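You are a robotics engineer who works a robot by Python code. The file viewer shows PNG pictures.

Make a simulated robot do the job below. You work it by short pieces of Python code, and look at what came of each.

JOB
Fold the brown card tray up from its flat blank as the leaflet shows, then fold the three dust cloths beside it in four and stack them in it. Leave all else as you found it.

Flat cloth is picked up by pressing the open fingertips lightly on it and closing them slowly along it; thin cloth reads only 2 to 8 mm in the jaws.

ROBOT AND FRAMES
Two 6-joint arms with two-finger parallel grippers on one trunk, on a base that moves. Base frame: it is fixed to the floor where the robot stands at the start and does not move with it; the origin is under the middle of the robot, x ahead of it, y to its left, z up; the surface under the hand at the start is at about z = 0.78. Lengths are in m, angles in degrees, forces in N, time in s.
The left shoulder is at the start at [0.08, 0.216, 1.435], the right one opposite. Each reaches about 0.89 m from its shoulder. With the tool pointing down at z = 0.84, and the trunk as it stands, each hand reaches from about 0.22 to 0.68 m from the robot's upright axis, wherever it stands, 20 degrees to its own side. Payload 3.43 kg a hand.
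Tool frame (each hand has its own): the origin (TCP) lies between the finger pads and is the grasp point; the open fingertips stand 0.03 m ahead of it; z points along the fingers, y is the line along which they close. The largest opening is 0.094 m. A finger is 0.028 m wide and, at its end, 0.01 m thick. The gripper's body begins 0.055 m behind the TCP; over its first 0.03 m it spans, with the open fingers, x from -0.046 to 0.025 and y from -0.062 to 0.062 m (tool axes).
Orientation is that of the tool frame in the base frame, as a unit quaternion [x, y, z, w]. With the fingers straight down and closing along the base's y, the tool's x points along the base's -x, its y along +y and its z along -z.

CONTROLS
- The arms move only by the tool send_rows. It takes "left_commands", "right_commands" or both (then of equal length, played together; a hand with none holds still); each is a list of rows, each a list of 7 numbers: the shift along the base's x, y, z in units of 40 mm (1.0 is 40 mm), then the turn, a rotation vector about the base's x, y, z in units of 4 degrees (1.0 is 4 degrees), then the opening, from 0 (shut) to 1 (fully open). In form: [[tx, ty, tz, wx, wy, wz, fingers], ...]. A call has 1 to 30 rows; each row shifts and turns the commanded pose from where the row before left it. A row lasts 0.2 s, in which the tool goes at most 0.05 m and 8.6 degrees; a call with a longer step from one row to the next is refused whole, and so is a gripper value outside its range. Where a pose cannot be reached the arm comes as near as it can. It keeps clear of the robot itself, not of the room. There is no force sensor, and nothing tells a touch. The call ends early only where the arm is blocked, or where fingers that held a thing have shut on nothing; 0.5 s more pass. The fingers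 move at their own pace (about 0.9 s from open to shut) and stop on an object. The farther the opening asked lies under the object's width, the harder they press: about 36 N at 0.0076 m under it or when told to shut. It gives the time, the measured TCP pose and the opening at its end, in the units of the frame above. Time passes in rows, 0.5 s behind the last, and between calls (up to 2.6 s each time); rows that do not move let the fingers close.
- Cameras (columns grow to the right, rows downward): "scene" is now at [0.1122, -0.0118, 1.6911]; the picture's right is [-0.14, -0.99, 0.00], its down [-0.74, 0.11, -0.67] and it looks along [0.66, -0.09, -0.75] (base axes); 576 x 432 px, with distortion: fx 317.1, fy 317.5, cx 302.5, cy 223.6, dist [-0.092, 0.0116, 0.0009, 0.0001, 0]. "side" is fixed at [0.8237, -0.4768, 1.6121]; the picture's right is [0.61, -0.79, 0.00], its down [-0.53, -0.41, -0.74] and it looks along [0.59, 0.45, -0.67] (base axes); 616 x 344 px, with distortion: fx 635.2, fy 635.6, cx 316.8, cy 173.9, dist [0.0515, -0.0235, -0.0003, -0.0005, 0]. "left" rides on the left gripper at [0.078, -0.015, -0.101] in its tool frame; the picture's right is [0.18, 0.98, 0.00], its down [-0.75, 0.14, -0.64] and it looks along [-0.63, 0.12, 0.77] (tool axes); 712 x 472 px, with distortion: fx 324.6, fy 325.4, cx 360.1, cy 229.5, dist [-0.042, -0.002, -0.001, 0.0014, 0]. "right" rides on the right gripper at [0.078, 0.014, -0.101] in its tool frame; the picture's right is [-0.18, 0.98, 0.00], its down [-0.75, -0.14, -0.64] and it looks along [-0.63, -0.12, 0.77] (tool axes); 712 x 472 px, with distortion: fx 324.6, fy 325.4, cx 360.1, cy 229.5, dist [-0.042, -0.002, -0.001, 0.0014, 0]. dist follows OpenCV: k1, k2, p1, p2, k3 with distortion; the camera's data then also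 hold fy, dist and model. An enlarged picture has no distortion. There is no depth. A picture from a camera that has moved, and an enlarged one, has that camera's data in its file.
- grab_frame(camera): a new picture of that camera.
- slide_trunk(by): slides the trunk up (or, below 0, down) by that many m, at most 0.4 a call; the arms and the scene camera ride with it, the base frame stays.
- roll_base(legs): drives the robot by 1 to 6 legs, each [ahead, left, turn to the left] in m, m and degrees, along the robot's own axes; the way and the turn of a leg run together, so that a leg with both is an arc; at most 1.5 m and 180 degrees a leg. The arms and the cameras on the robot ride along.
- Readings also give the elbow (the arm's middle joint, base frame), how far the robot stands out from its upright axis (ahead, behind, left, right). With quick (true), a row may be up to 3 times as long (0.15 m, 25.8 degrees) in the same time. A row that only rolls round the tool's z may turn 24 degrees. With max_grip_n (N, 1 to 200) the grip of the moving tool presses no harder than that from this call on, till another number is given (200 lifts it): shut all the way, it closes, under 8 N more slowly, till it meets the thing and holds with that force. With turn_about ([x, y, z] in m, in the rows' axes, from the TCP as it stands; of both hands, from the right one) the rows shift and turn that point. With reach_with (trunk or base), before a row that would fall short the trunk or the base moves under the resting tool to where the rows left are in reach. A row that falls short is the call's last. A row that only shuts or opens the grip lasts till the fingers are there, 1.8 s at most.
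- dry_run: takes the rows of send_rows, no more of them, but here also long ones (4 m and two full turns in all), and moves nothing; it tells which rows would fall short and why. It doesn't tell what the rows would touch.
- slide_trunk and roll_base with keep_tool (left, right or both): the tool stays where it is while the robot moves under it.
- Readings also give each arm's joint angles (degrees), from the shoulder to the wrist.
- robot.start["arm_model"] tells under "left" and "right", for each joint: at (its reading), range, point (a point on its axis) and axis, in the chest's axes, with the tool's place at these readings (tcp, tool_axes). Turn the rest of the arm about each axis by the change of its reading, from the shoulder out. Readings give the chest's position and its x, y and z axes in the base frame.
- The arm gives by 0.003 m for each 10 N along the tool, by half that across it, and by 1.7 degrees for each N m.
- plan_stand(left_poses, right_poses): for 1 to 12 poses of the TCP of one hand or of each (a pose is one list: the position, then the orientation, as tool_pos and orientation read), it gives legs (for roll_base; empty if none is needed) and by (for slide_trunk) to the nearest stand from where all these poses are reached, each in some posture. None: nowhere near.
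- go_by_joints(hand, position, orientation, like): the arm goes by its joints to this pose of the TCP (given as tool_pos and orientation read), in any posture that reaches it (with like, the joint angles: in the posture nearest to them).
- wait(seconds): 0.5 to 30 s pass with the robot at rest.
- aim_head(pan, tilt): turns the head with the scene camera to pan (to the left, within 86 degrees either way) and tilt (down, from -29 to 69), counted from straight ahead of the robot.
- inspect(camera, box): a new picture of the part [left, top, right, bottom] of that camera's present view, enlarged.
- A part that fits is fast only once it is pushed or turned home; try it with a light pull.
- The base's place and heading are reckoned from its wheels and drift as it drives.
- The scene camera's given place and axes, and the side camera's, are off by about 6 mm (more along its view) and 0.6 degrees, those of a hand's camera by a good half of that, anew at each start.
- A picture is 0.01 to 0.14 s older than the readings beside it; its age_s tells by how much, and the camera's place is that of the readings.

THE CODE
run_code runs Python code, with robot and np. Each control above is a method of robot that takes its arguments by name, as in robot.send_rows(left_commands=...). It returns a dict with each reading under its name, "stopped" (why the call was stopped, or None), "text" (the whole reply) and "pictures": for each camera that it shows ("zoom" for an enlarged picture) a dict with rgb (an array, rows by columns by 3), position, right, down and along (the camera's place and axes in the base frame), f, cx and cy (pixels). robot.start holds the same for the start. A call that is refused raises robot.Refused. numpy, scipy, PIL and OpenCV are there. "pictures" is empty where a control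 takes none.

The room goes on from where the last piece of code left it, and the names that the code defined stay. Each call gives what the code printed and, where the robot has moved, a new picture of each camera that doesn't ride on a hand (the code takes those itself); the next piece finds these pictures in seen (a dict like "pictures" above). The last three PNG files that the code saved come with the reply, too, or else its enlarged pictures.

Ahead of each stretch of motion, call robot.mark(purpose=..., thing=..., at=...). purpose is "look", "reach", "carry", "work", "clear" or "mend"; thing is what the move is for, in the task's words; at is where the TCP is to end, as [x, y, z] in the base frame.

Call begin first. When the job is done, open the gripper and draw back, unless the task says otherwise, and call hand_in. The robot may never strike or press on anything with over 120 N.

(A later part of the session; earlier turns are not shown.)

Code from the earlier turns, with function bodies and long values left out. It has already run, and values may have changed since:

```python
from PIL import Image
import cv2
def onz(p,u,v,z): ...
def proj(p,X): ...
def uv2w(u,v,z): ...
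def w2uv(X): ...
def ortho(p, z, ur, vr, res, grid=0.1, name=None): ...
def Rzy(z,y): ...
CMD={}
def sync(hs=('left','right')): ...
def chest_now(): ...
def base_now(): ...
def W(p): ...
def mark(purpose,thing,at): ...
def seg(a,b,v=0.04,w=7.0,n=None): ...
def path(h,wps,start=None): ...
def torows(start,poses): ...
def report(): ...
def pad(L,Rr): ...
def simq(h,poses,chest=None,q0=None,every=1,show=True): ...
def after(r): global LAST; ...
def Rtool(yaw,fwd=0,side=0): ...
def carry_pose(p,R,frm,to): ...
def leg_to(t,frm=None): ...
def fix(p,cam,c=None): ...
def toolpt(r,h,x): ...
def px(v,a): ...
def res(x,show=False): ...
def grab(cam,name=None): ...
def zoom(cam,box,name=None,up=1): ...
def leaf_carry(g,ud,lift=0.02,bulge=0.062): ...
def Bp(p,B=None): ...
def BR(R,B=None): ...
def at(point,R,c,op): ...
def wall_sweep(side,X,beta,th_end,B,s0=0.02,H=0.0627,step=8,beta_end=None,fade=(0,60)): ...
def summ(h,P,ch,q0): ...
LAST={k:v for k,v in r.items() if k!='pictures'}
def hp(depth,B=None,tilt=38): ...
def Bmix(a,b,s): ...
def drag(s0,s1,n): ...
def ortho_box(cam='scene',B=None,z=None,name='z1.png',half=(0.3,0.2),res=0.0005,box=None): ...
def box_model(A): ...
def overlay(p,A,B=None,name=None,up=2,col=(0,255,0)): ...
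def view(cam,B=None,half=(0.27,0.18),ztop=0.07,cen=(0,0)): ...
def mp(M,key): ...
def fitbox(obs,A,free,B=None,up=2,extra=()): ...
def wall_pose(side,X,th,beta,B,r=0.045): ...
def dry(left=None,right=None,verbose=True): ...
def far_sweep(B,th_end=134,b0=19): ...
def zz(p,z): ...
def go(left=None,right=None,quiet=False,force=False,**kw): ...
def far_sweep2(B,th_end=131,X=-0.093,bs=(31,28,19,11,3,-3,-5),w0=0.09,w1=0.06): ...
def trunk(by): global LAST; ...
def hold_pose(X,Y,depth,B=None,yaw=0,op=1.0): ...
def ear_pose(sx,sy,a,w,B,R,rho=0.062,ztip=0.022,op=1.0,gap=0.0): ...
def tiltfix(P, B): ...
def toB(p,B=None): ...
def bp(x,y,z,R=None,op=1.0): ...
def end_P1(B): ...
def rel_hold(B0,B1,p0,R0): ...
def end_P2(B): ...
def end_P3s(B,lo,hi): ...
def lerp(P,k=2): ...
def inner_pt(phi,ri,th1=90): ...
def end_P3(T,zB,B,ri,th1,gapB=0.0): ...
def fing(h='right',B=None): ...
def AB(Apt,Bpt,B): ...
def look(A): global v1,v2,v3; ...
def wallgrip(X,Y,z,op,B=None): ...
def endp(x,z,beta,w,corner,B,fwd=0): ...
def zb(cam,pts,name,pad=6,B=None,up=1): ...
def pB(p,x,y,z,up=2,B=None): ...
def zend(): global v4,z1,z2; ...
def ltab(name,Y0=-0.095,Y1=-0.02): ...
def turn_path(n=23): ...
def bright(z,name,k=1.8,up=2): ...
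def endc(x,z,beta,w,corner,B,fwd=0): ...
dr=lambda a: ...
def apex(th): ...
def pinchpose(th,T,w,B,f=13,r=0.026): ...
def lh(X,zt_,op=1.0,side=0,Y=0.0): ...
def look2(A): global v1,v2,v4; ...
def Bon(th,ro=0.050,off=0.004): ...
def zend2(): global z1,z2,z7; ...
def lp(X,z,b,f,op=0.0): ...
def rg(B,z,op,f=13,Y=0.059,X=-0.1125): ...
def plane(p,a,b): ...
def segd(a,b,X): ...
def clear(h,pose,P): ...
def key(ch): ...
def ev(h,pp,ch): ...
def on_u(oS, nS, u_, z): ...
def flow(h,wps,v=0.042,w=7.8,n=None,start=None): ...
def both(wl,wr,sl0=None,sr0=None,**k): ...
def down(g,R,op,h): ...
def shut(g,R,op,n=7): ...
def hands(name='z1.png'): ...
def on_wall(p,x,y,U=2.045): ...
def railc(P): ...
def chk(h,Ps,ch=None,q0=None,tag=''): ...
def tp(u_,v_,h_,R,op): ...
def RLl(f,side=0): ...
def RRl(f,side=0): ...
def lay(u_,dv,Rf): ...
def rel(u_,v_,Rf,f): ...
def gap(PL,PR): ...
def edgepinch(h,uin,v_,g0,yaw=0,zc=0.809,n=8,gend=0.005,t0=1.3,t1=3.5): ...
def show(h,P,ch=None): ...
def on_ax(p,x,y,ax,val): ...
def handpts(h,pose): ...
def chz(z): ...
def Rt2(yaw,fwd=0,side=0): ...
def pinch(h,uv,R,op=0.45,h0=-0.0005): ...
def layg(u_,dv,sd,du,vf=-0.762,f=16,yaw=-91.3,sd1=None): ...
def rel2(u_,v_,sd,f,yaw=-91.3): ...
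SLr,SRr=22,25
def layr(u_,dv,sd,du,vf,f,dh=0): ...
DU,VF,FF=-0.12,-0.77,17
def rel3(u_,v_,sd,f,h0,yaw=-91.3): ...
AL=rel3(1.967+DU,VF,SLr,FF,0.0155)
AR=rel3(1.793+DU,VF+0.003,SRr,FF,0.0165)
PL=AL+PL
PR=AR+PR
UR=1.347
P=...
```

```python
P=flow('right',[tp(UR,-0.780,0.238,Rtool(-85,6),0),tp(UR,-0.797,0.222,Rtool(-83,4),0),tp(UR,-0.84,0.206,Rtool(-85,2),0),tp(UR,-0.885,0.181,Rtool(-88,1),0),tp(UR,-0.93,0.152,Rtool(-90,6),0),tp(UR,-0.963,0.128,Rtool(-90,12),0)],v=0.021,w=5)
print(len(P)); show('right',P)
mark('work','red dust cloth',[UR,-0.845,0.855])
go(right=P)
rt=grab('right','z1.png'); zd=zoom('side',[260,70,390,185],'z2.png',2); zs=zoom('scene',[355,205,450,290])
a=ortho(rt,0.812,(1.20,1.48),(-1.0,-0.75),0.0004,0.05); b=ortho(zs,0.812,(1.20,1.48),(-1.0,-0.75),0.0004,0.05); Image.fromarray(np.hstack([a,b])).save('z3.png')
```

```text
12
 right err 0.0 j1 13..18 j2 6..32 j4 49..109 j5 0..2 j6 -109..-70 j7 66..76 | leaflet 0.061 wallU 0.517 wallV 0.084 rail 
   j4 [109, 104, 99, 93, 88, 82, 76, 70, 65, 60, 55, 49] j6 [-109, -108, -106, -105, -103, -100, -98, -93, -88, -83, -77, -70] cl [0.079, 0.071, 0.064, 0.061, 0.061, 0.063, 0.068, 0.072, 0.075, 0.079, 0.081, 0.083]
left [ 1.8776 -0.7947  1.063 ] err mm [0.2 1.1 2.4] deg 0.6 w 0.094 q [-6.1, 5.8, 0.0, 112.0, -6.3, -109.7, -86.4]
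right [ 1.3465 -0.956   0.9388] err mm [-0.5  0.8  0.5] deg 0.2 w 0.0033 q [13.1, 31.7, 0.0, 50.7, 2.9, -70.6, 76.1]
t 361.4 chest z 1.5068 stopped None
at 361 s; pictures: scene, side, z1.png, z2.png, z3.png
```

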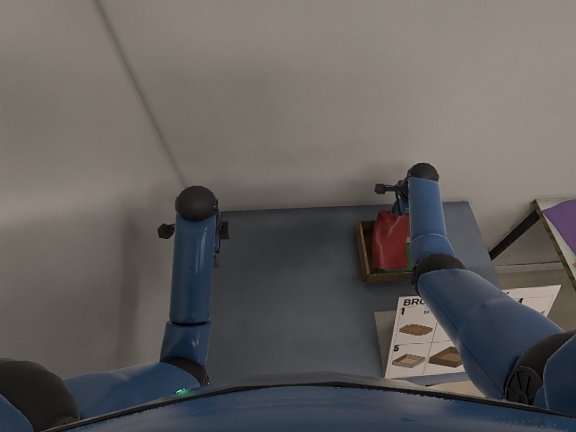

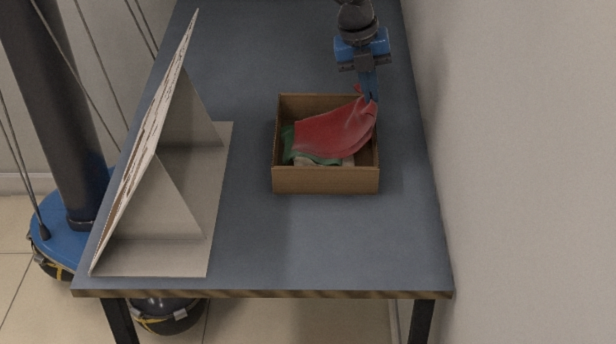

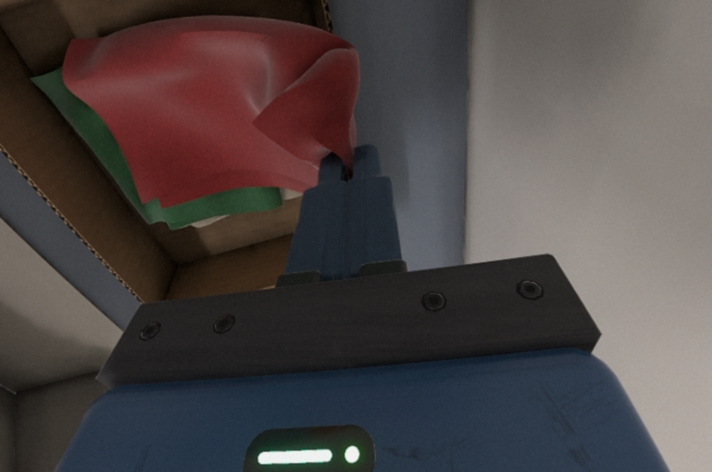

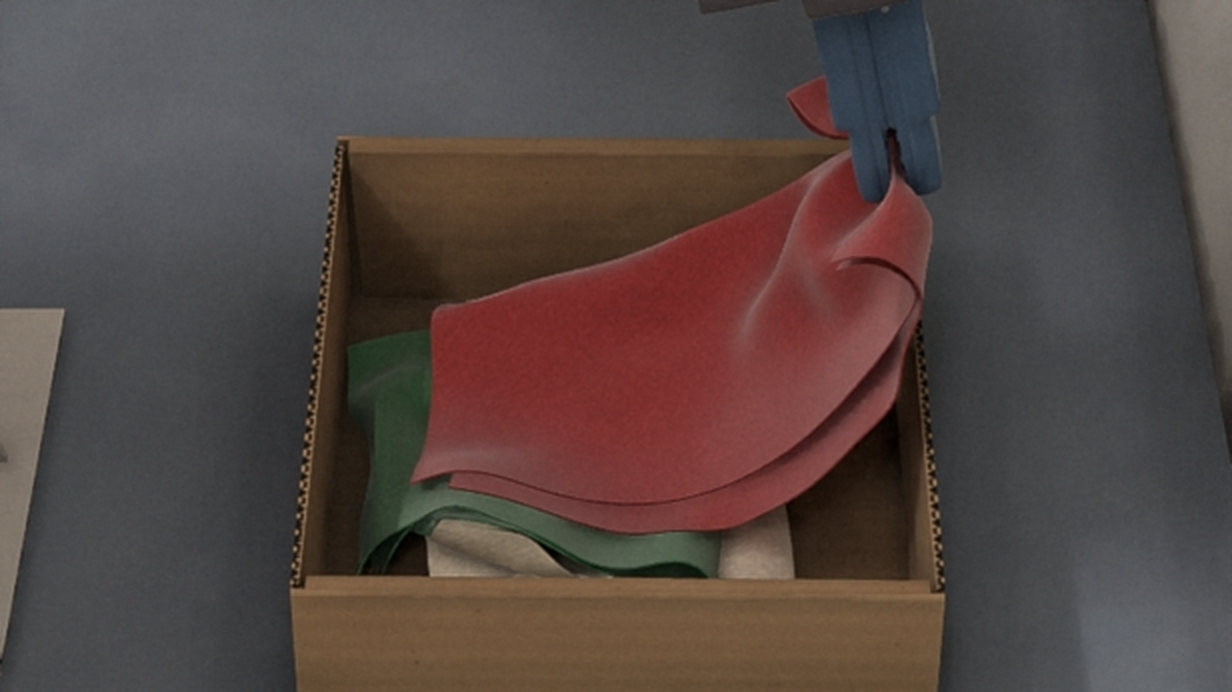

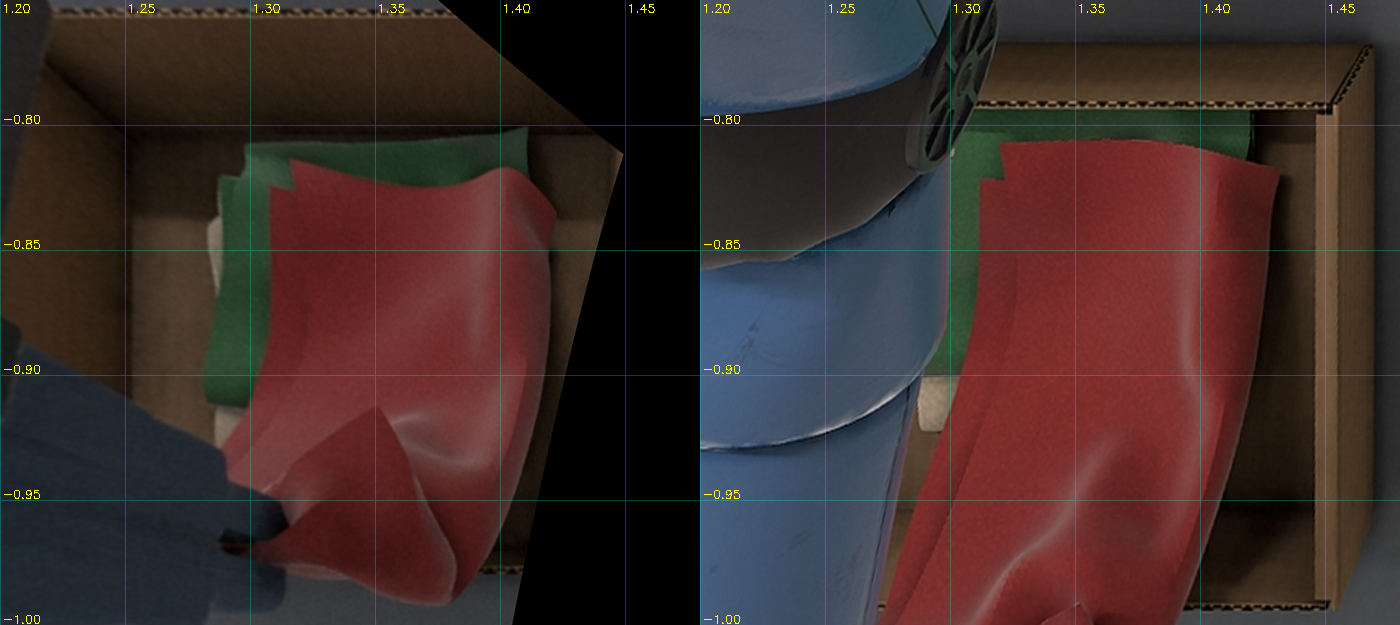

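```python
P=flow('right',[tp(1.351,-0.928,0.108,Rtool(-90,5),0),tp(1.357,-0.88,0.098,Rtool(-90,-2),0),tp(1.361,-0.842,0.08,Rtool(-90,-7),0),tp(1.362,-0.836,0.058,Rtool(-90,-8),0),tp(1.362,-0.841,0.038,Rtool(-90,-5),0)],v=0.02,w=5)
print(len(P)); show('right',P)
go(right=P)
rt=grab('right','z1.png'); zd=zoom('side',[260,90,390,185],'z2.png',2); zs=zoom('scene',[355,205,450,290],'z3.png',1.5)
```

```text
9
 right err 0.0 j1 12..12 j2 24..32 j4 43..55 j5 -1..2 j6 -85..-72 j7 76..77 | leaflet 0.030 wallU 0.517 wallV 0.095 rail 
   j4 [48, 48, 50, 52, 54, 55, 53, 47, 43] j6 [-72, -74, -77, -81, -83, -85, -84, -80, -74] cl [0.079, 0.075, 0.066, 0.058, 0.049, 0.041, 0.036, 0.034, 0.03]
left [ 1.8776 -0.7947  1.063 ] err mm [0.2 1.1 2.4] deg 0.6 w 0.094 q [-6.1, 5.8, 0.0, 112.0, -6.3, -109.7, -86.4]
right [ 1.3614 -0.843   0.8499] err mm [-0.6  0.6  1. ] deg 0.2 w 0.0033 q [12.8, 26.2, 0.0, 43.8, -1.1, -75.0, 77.4]
t 363.6 chest z 1.5069 stopped None
at 364 s; pictures: scene, side, z1.png, z2.png, z3.png
```

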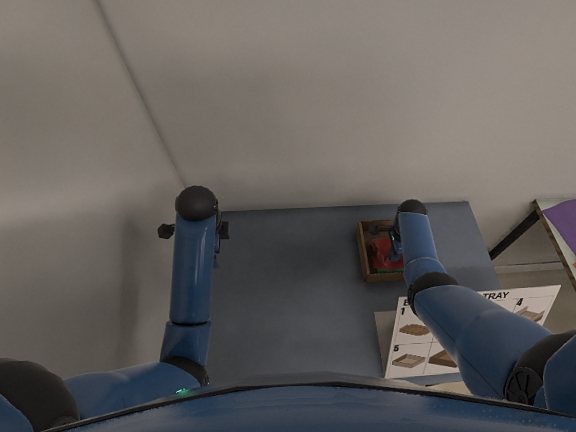

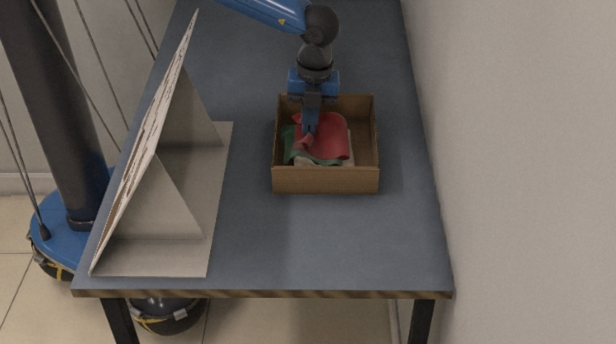

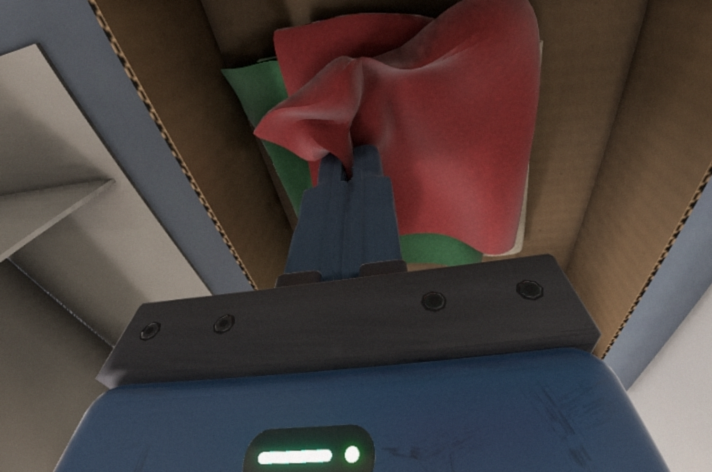

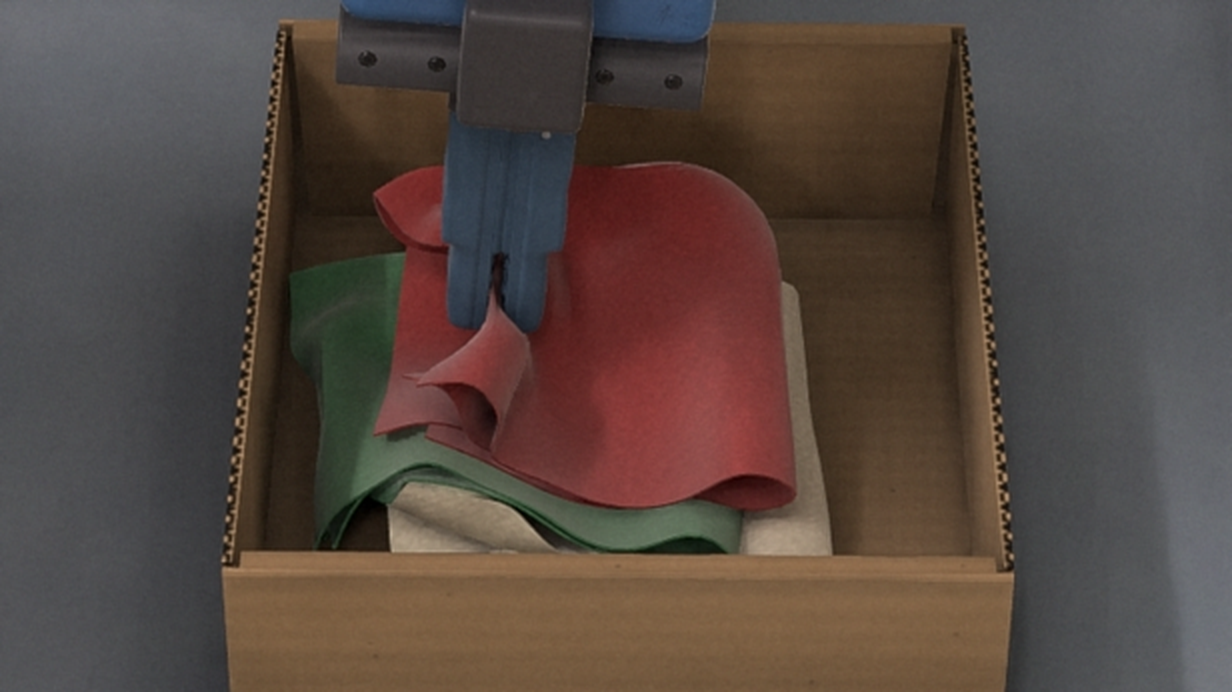

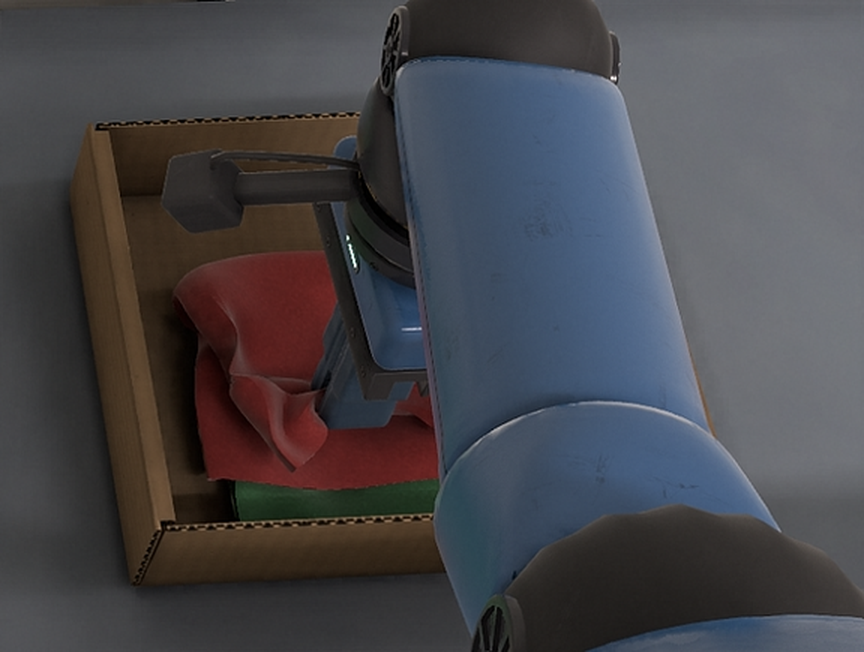

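```python
U_=1.362
P=[tp(U_,-0.839,0.037,Rtool(-90,-6),0.14),tp(U_,-0.835,0.037,Rtool(-90,-7),0.27),tp(U_,-0.832,0.038,Rtool(-90,-8),0.33),tp(U_,-0.831,0.042,Rtool(-90,-8),0.33),tp(U_,-0.834,0.066,Rtool(-90,-7),0.33),tp(U_+0.008,-0.845,0.095,Rtool(-90,-4),0.35),tp(U_+0.022,-0.862,0.12,Rtool(-90,-1),0.4)]
show('right',P)
mark('clear','red dust cloth',P[-1][0])
go(right=P)
rt=grab('right','z1.png'); zd=zoom('side',[260,90,390,185],'z2.png',2); zs=zoom('scene',[355,205,450,290])
a=ortho(rt,0.82,(1.20,1.48),(-1.0,-0.75),0.0004,0.05); b=ortho(zs,0.82,(1.20,1.48),(-1.0,-0.75),0.0004,0.05); Image.fromarray(np.hstack([a,b])).save('z3.png')
```

```text
right err 0.0 j1 10..12 j2 20..27 j4 40..67 j5 -1..0 j6 -89..-74 j7 77..79 | leaflet 0.030 wallU 0.517 wallV 0.164 rail 
   j4 [41, 41, 40, 43, 52, 62, 67] j6 [-74, -75, -76, -77, -83, -87, -89] cl [0.032, 0.032, 0.034, 0.032, 0.03, 0.033, 0.04]
left [ 1.8775 -0.7951  1.0629] err mm [0.1 0.8 2.3] deg 0.6 w 0.094 q [-6.1, 5.8, 0.0, 112.0, -6.3, -109.7, -86.4]
right [ 1.3838 -0.8621  0.9314] err mm [-0.2  0.4  0.4] deg 0.2 w 0.0377 q [10.1, 20.3, 0.0, 68.6, -0.2, -89.7, 79.7]
t 365.5 chest z 1.5068 stopped None
at 366 s; pictures: scene, side, z1.png, z2.png, z3.png
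```

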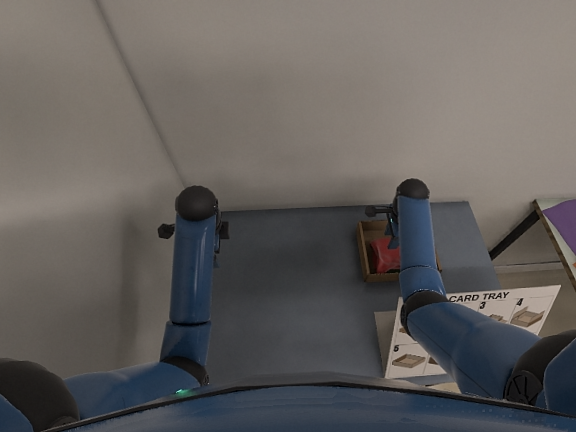

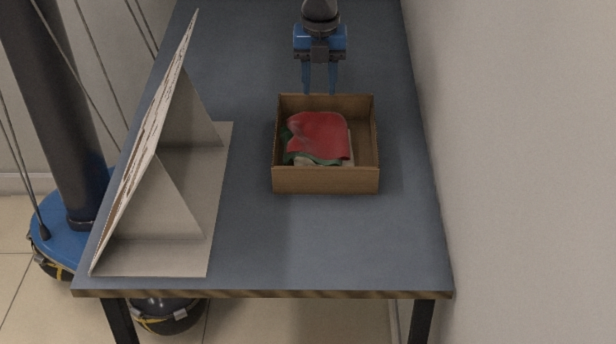

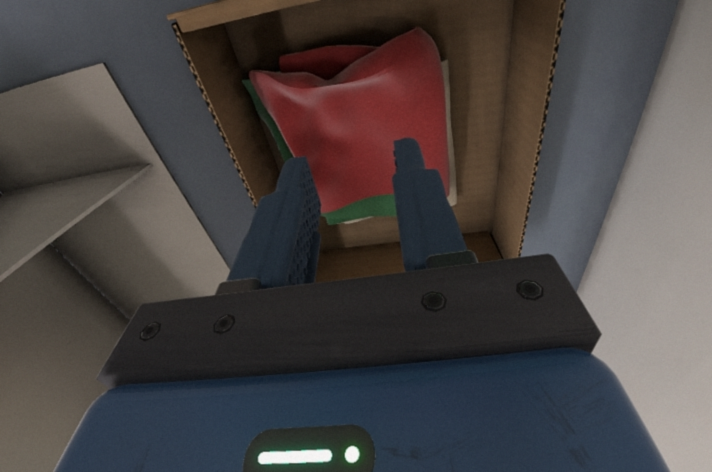

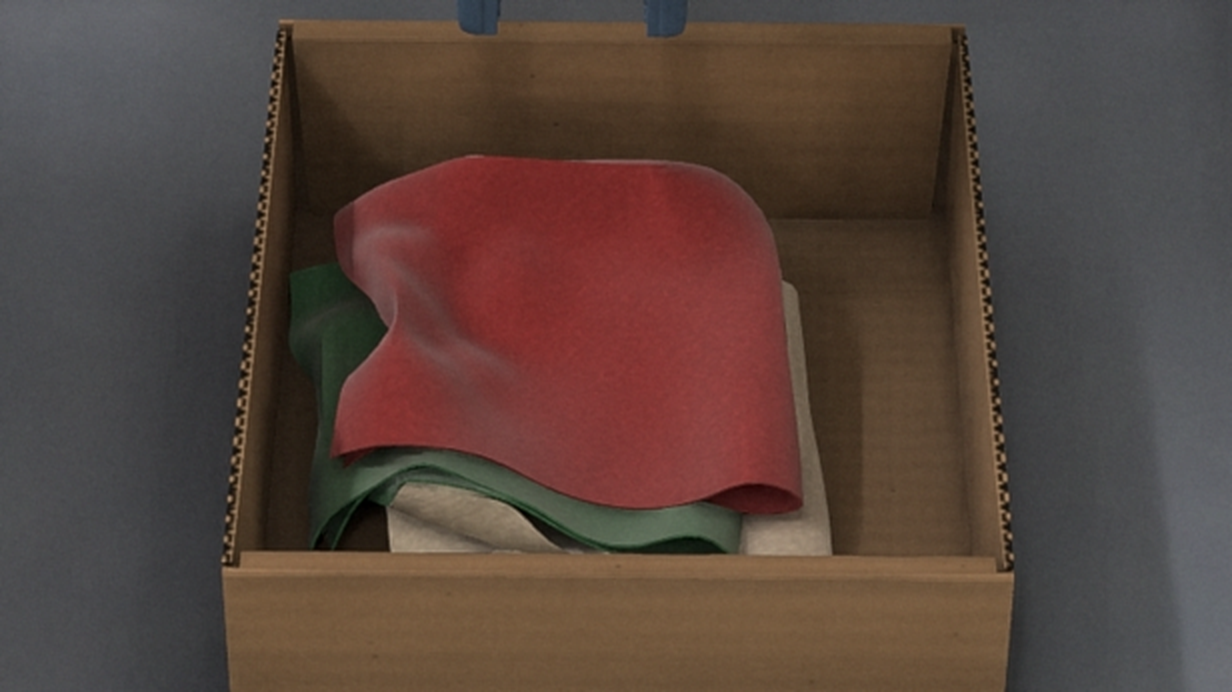

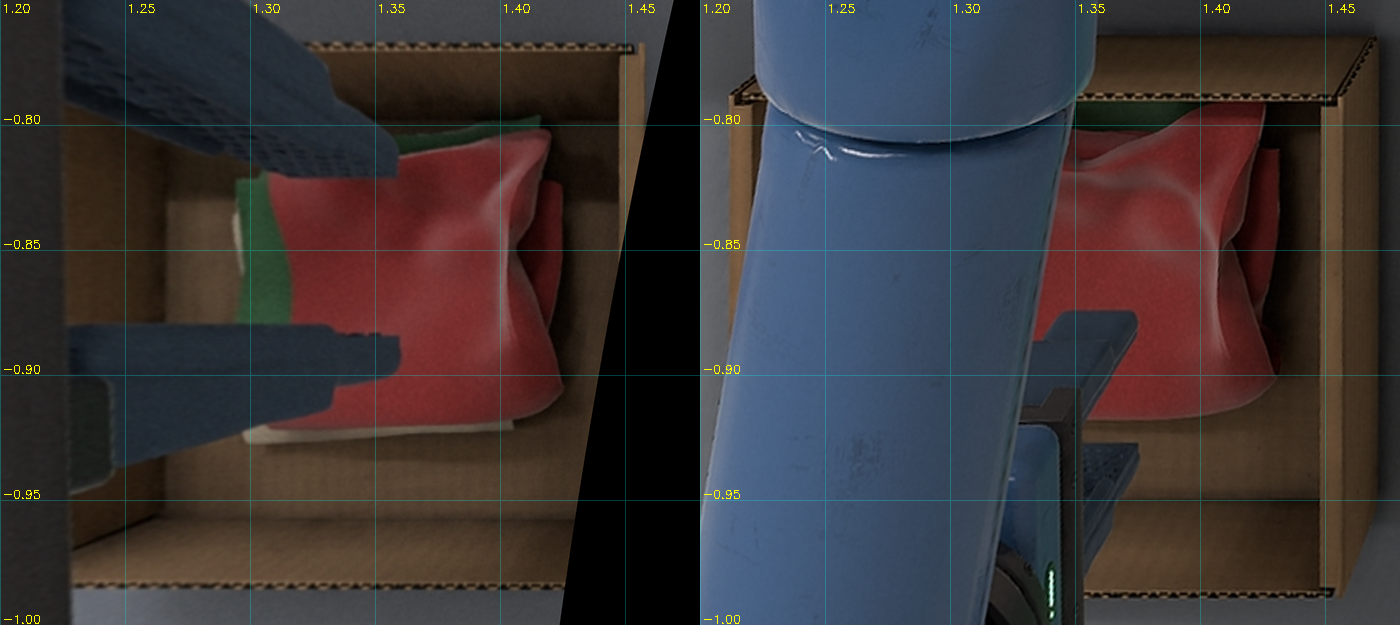

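```python
zd=zoom('side',[260,90,390,185])
for x,y in ((350,203),(470,157),(560,161),(680,165),(740,190)):
    print((x,y),[on_ax(zd,x/2,y/2,0,uu)[1:] for uu in (1.395,1.405,1.415)])
```

```text
(350, 203) [array([-0.8006,  0.8314]), array([-0.7999,  0.8238]), array([-0.7992,  0.8163])]
(470, 157) [array([-0.834 ,  0.8473]), array([-0.8336,  0.8399]), array([-0.8333,  0.8326])]
(560, 161) [array([-0.8587,  0.8461]), array([-0.8586,  0.8387]), array([-0.8584,  0.8313])]
(680, 165) [array([-0.8916,  0.845 ]), array([-0.8918,  0.8376]), array([-0.892 ,  0.8301])]
(740, 190) [array([-0.9083,  0.8365]), array([-0.9086,  0.829 ]), array([-0.909 ,  0.8215])]
at 366 s; pictures: 1057_zoom.png
```

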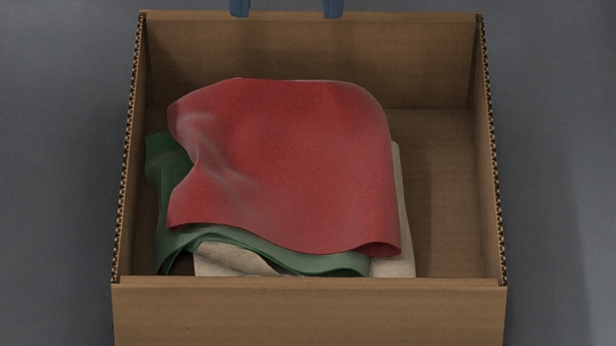

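```python
R_=Rtool(-90,0)
P=flow('right',[tp(1.396,-0.864,0.07,R_,0.42),tp(1.398,-0.864,0.04,R_,0.42)],v=0.03)+[tp(1.399,-0.864,0.025,Rtool(-90,1),0.42),tp(1.399,-0.864,0.015,Rtool(-90,1),0.42),tp(1.399,-0.864,0.015,Rtool(-90,1),0.42)]
n1=len(P)
P+=flow('right',[tp(1.399,-0.864,0.055,R_,0.42),tp(1.41,-0.865,0.12,R_,0.55)],v=0.035,start=P[-1])
show('right',P)
mark('work','red dust cloth',P[n1-1][0])
go(right=P)
rt=grab('right','z1.png'); zd=zoom('side',[260,90,390,185],'z2.png',2); zs=zoom('scene',[355,205,450,290])
a=ortho(rt,0.815,(1.20,1.48),(-1.0,-0.75),0.0004,0.05); b=ortho(zs,0.815,(1.20,1.48),(-1.0,-0.75),0.0004,0.05); Image.fromarray(np.hstack([a,b])).save('z3.png')
```

```text
right err 0.0 j1 6..9 j2 19..27 j4 36..69 j5 0..0 j6 -89..-63 j7 80..83 | leaflet 0.024 wallU 0.518 wallV 0.163 rail 
   j4 [62, 55, 46, 41, 36, 36, 47, 56, 63, 69] j6 [-84, -77, -71, -66, -63, -63, -71, -78, -83, -89] cl [0.033, 0.027, 0.026, 0.024, 0.027, 0.027, 0.025, 0.027, 0.032, 0.038]
left [ 1.878  -0.7946  1.063 ] err mm [0.6 1.3 2.4] deg 0.6 w 0.094 q [-6.1, 5.8, 0.0, 112.0, -6.3, -109.7, -86.4]
right [ 1.41   -0.8641  0.932 ] err mm [-0.   0.9  1. ] deg 0.4 w 0.0518 q [7.0, 19.3, 0.0, 70.1, -0.1, -89.1, 82.9]
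t 368.0 chest z 1.5068 stopped None
at 368 s; pictures: scene, side, z1.png, z2.png, z3.png
```

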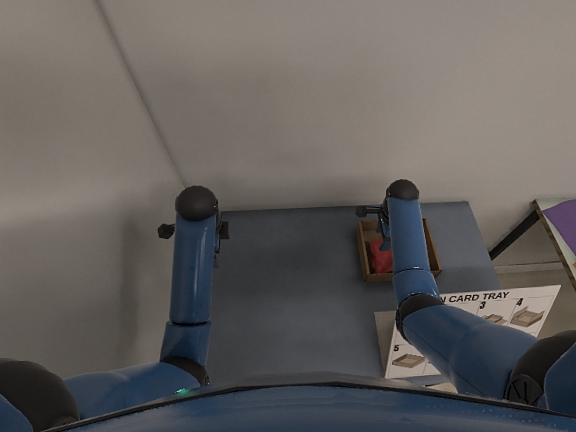

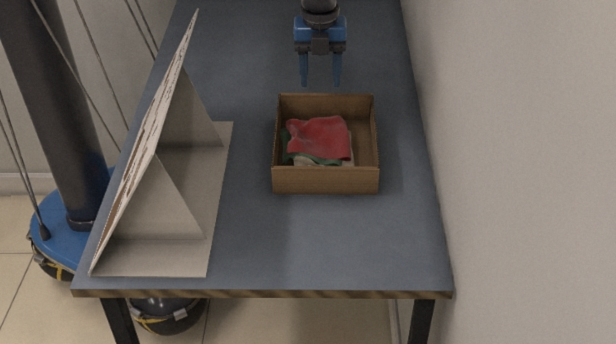

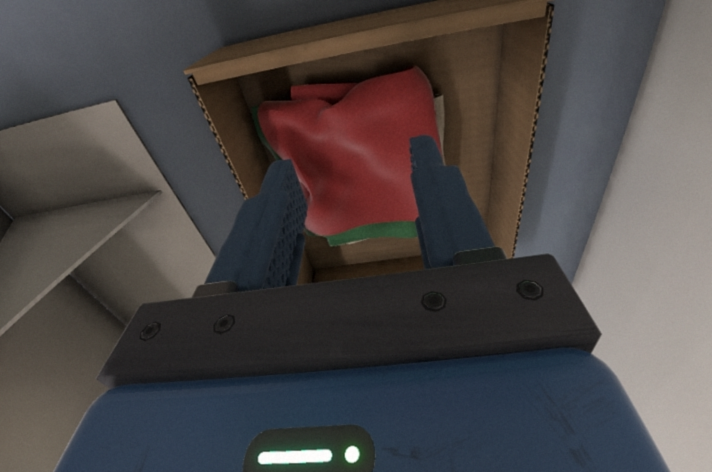

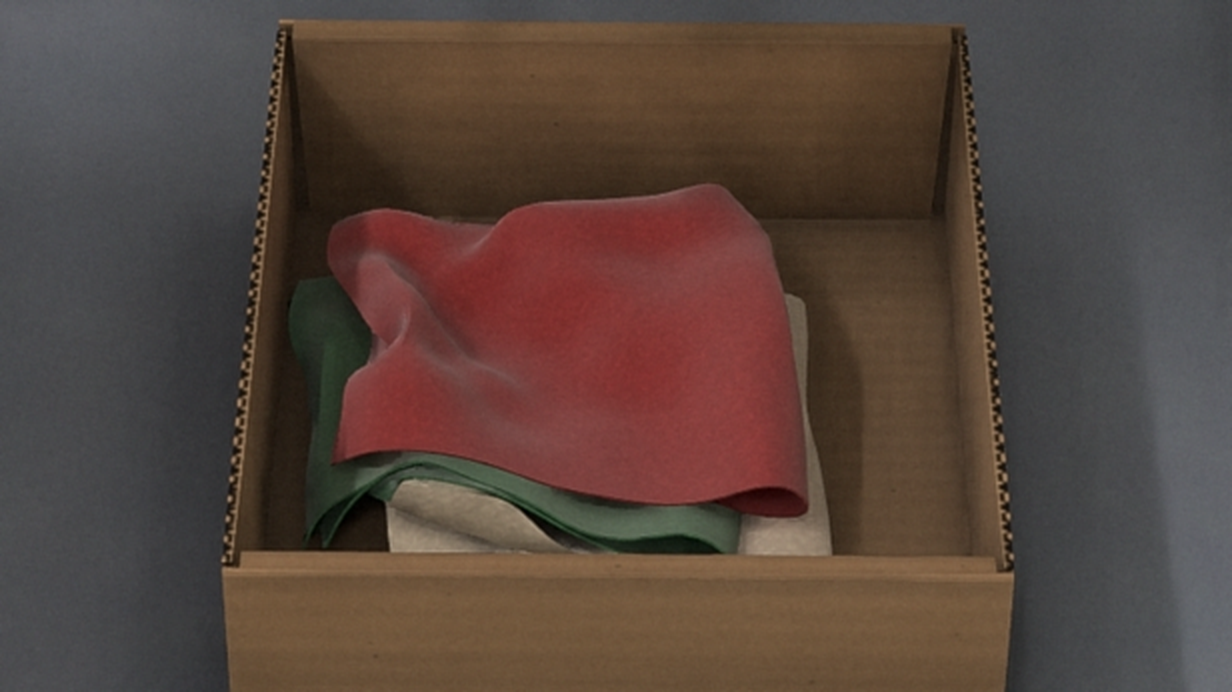

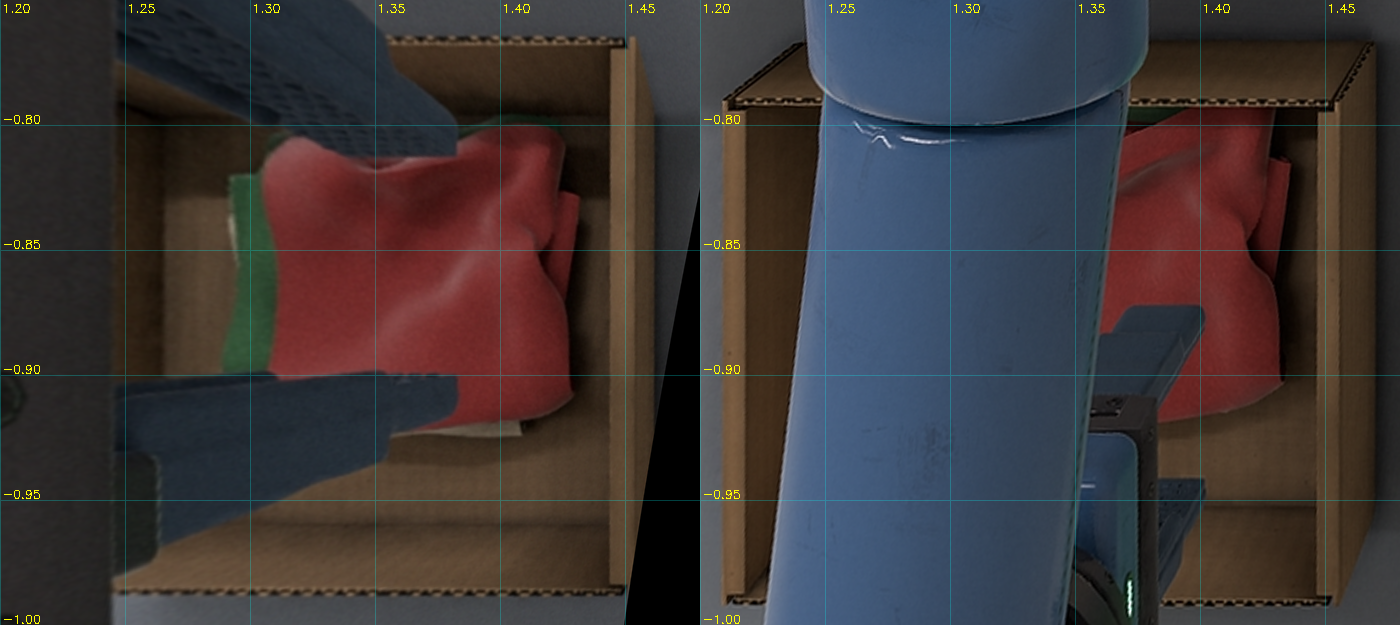

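```python
P=flow('right',[tp(1.47,-0.84,0.20,Rtool(-90,4),0.85),tp(1.58,-0.80,0.26,Rtool(-90,8),1.0)],v=0.044)+[tp(1.58,-0.80,0.26,Rtool(-90,8),1.0)]
show('right',P); print(gap([CMD['left']],P))
mark('clear','card tray',P[-1][0])
go(right=P)
zs=zoom('scene',[345,205,455,290],'z1.png',2)
zs2=zoom('scene',[350,270,576,395]); zd=zoom('side',[70,0,400,300],'z2.png',2)
print('leaflet top corners',[w2uv(onz(zs2,*proj(zs2,uv2w(*X)[None])[0],X[2])).round(3) for X in ([1.45,-0.64,1.043],)])
im=cv2.resize(zs2['rgb'],None,fx=2,fy=2)
for X in ([1.035,-0.645,1.042],[1.456,-0.645,1.042],[1.456,-0.49,0.782],[1.456,-0.687,0.782]):
    X=np.array(X)+[-0.005,0.005,0]; q=proj(zs2,uv2w(*X)[None])[0]*2; cv2.drawMarker(im,(int(q[0]),int(q[1])),(0,255,0),0,18,2)
Image.fromarray(im).save('z3.png')
```

```text
right err 0.0 j1 -16..4 j2 8..16 j4 80..109 j5 -2..0 j6 -110..-95 j7 85..105 | leaflet 0.043 wallU 0.364 wallV 0.174 rail 
   j4 [80, 89, 96, 102, 106, 109, 109] j6 [-95, -99, -103, -106, -109, -110, -110] cl [0.043, 0.051, 0.061, 0.073, 0.087, 0.101, 0.101]
0.14021980994222846
left [ 1.8772 -0.795   1.0629] err mm [-0.1  0.8  2.3] deg 0.6 w 0.094 q [-6.1, 5.8, 0.0, 112.0, -6.3, -109.7, -86.4]
right [ 1.5799 -0.7951  1.0711] err mm [-0.1  0.7  0.4] deg 0.1 w 0.094 q [-16.9, 8.7, 0.0, 110.0, -2.4, -110.9, 105.7]
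t 369.9 chest z 1.5068 stopped None
leaflet top corners [array([ 1.45 , -0.64 ,  1.043])]
at 370 s; pictures: scene, side, z1.png, z2.png, z3.png
```

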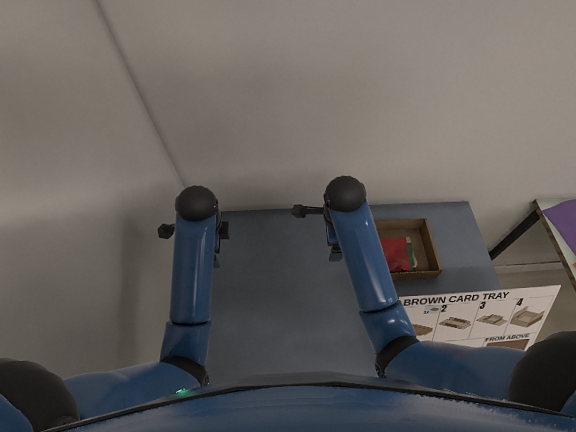

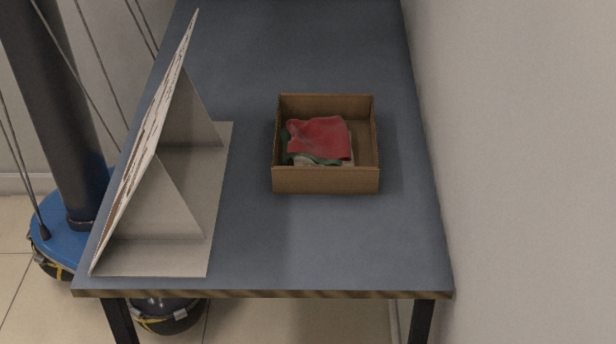

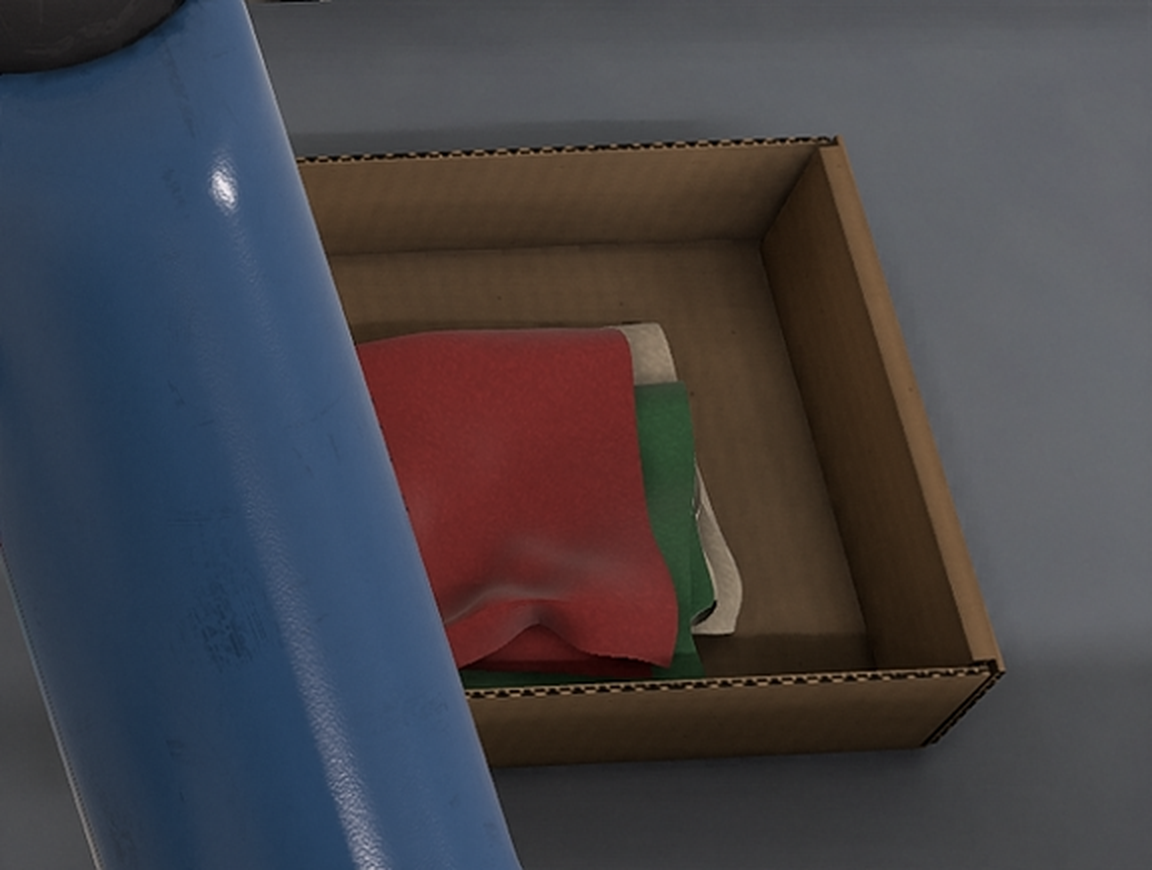

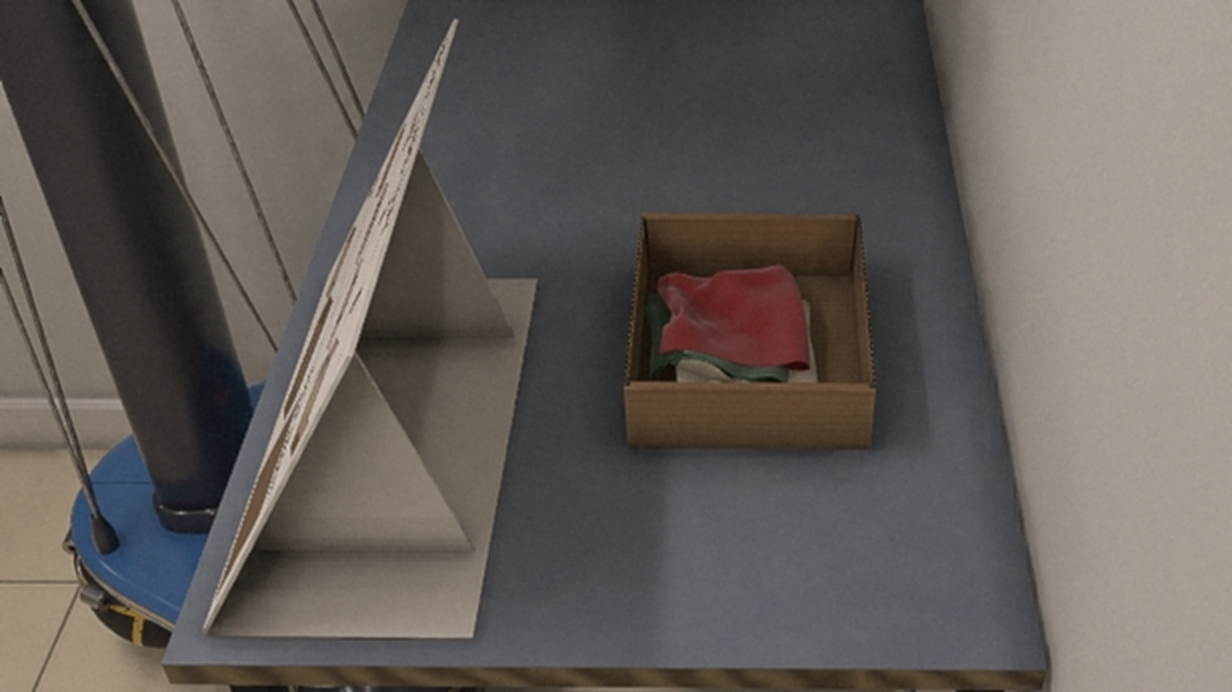

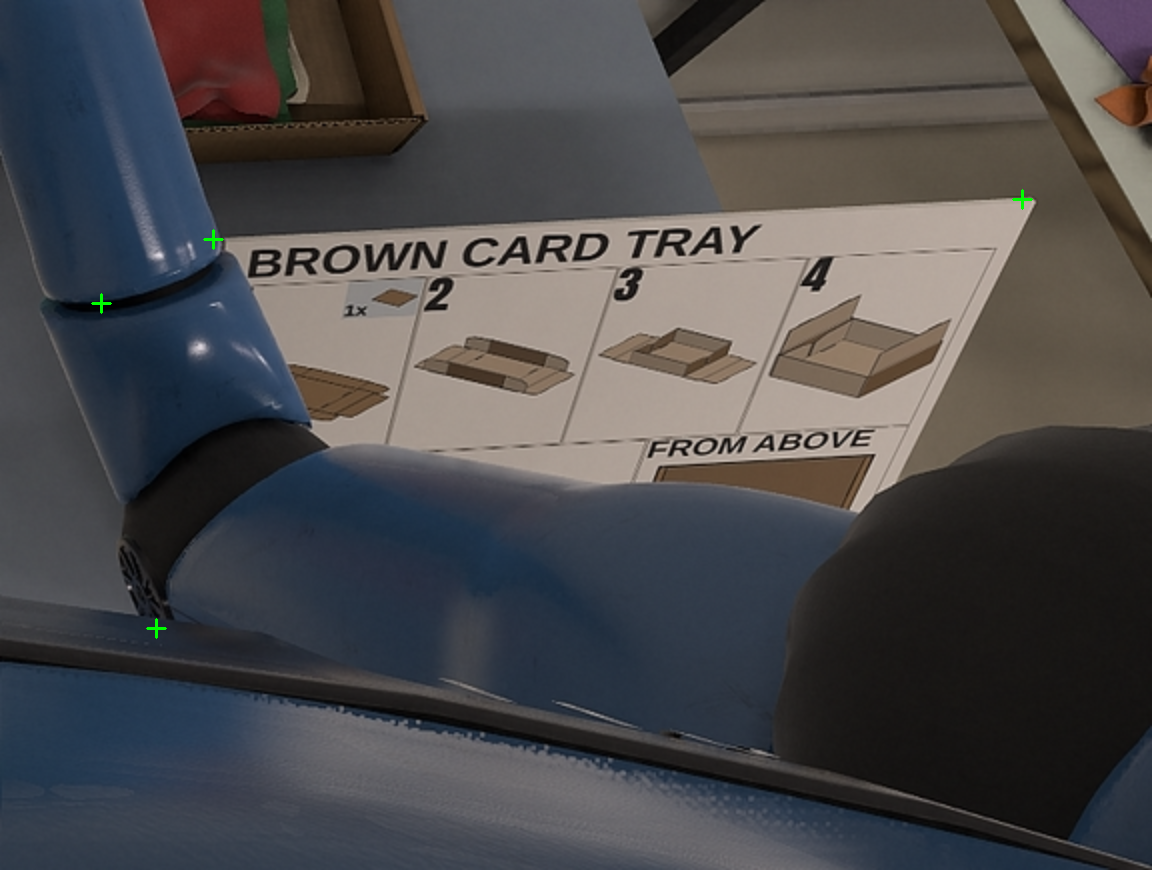

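```python
a=robot.start['pictures']['side']['rgb']; b=grab('side')['rgb']
Image.fromarray(cv2.resize(cv2.addWeighted(a,0.5,b,0.5,0),None,fx=2,fy=2,interpolation=cv2.INTER_CUBIC)).save('z1.png')
print(LAST['left_grip_width'],LAST['right_grip_width'],LAST['chest axes'])
```

```text
0.094 0.094 [[0.601, -0.7992, -0.0005], [0.7992, 0.601, 0.0004], [-0.0001, -0.0006, 1.0]]
at 370 s; pictures: z1.png
```

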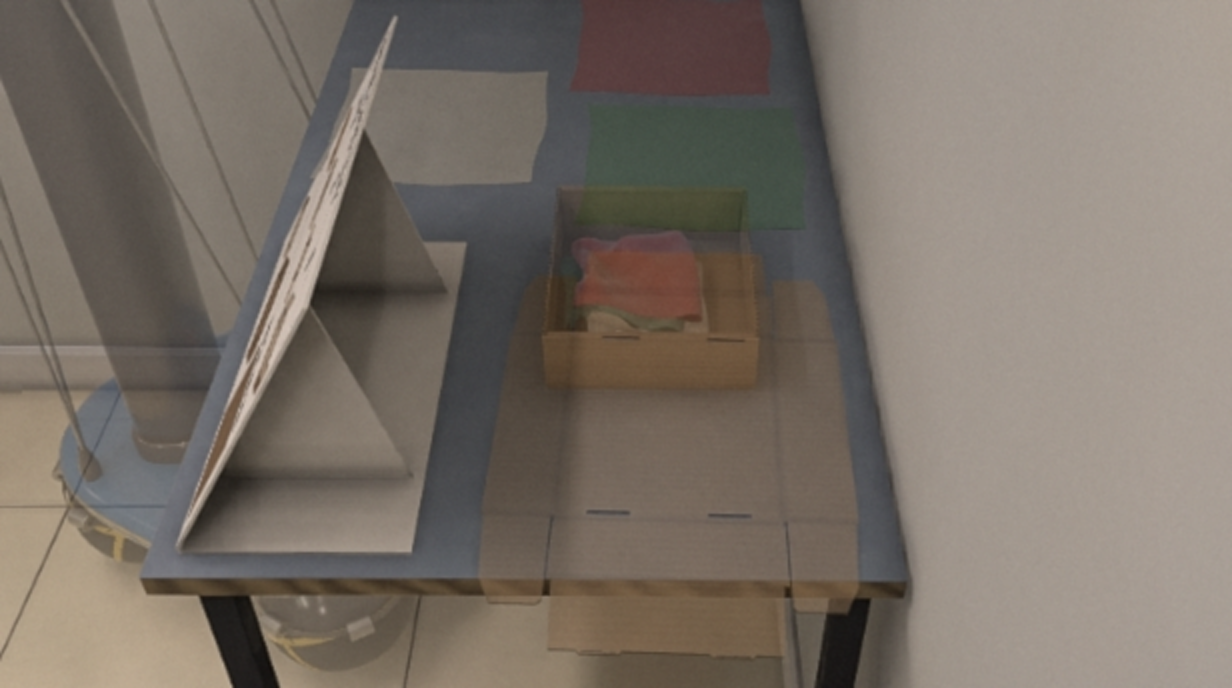

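Request:
hand_in()

```text
Handed in.
```

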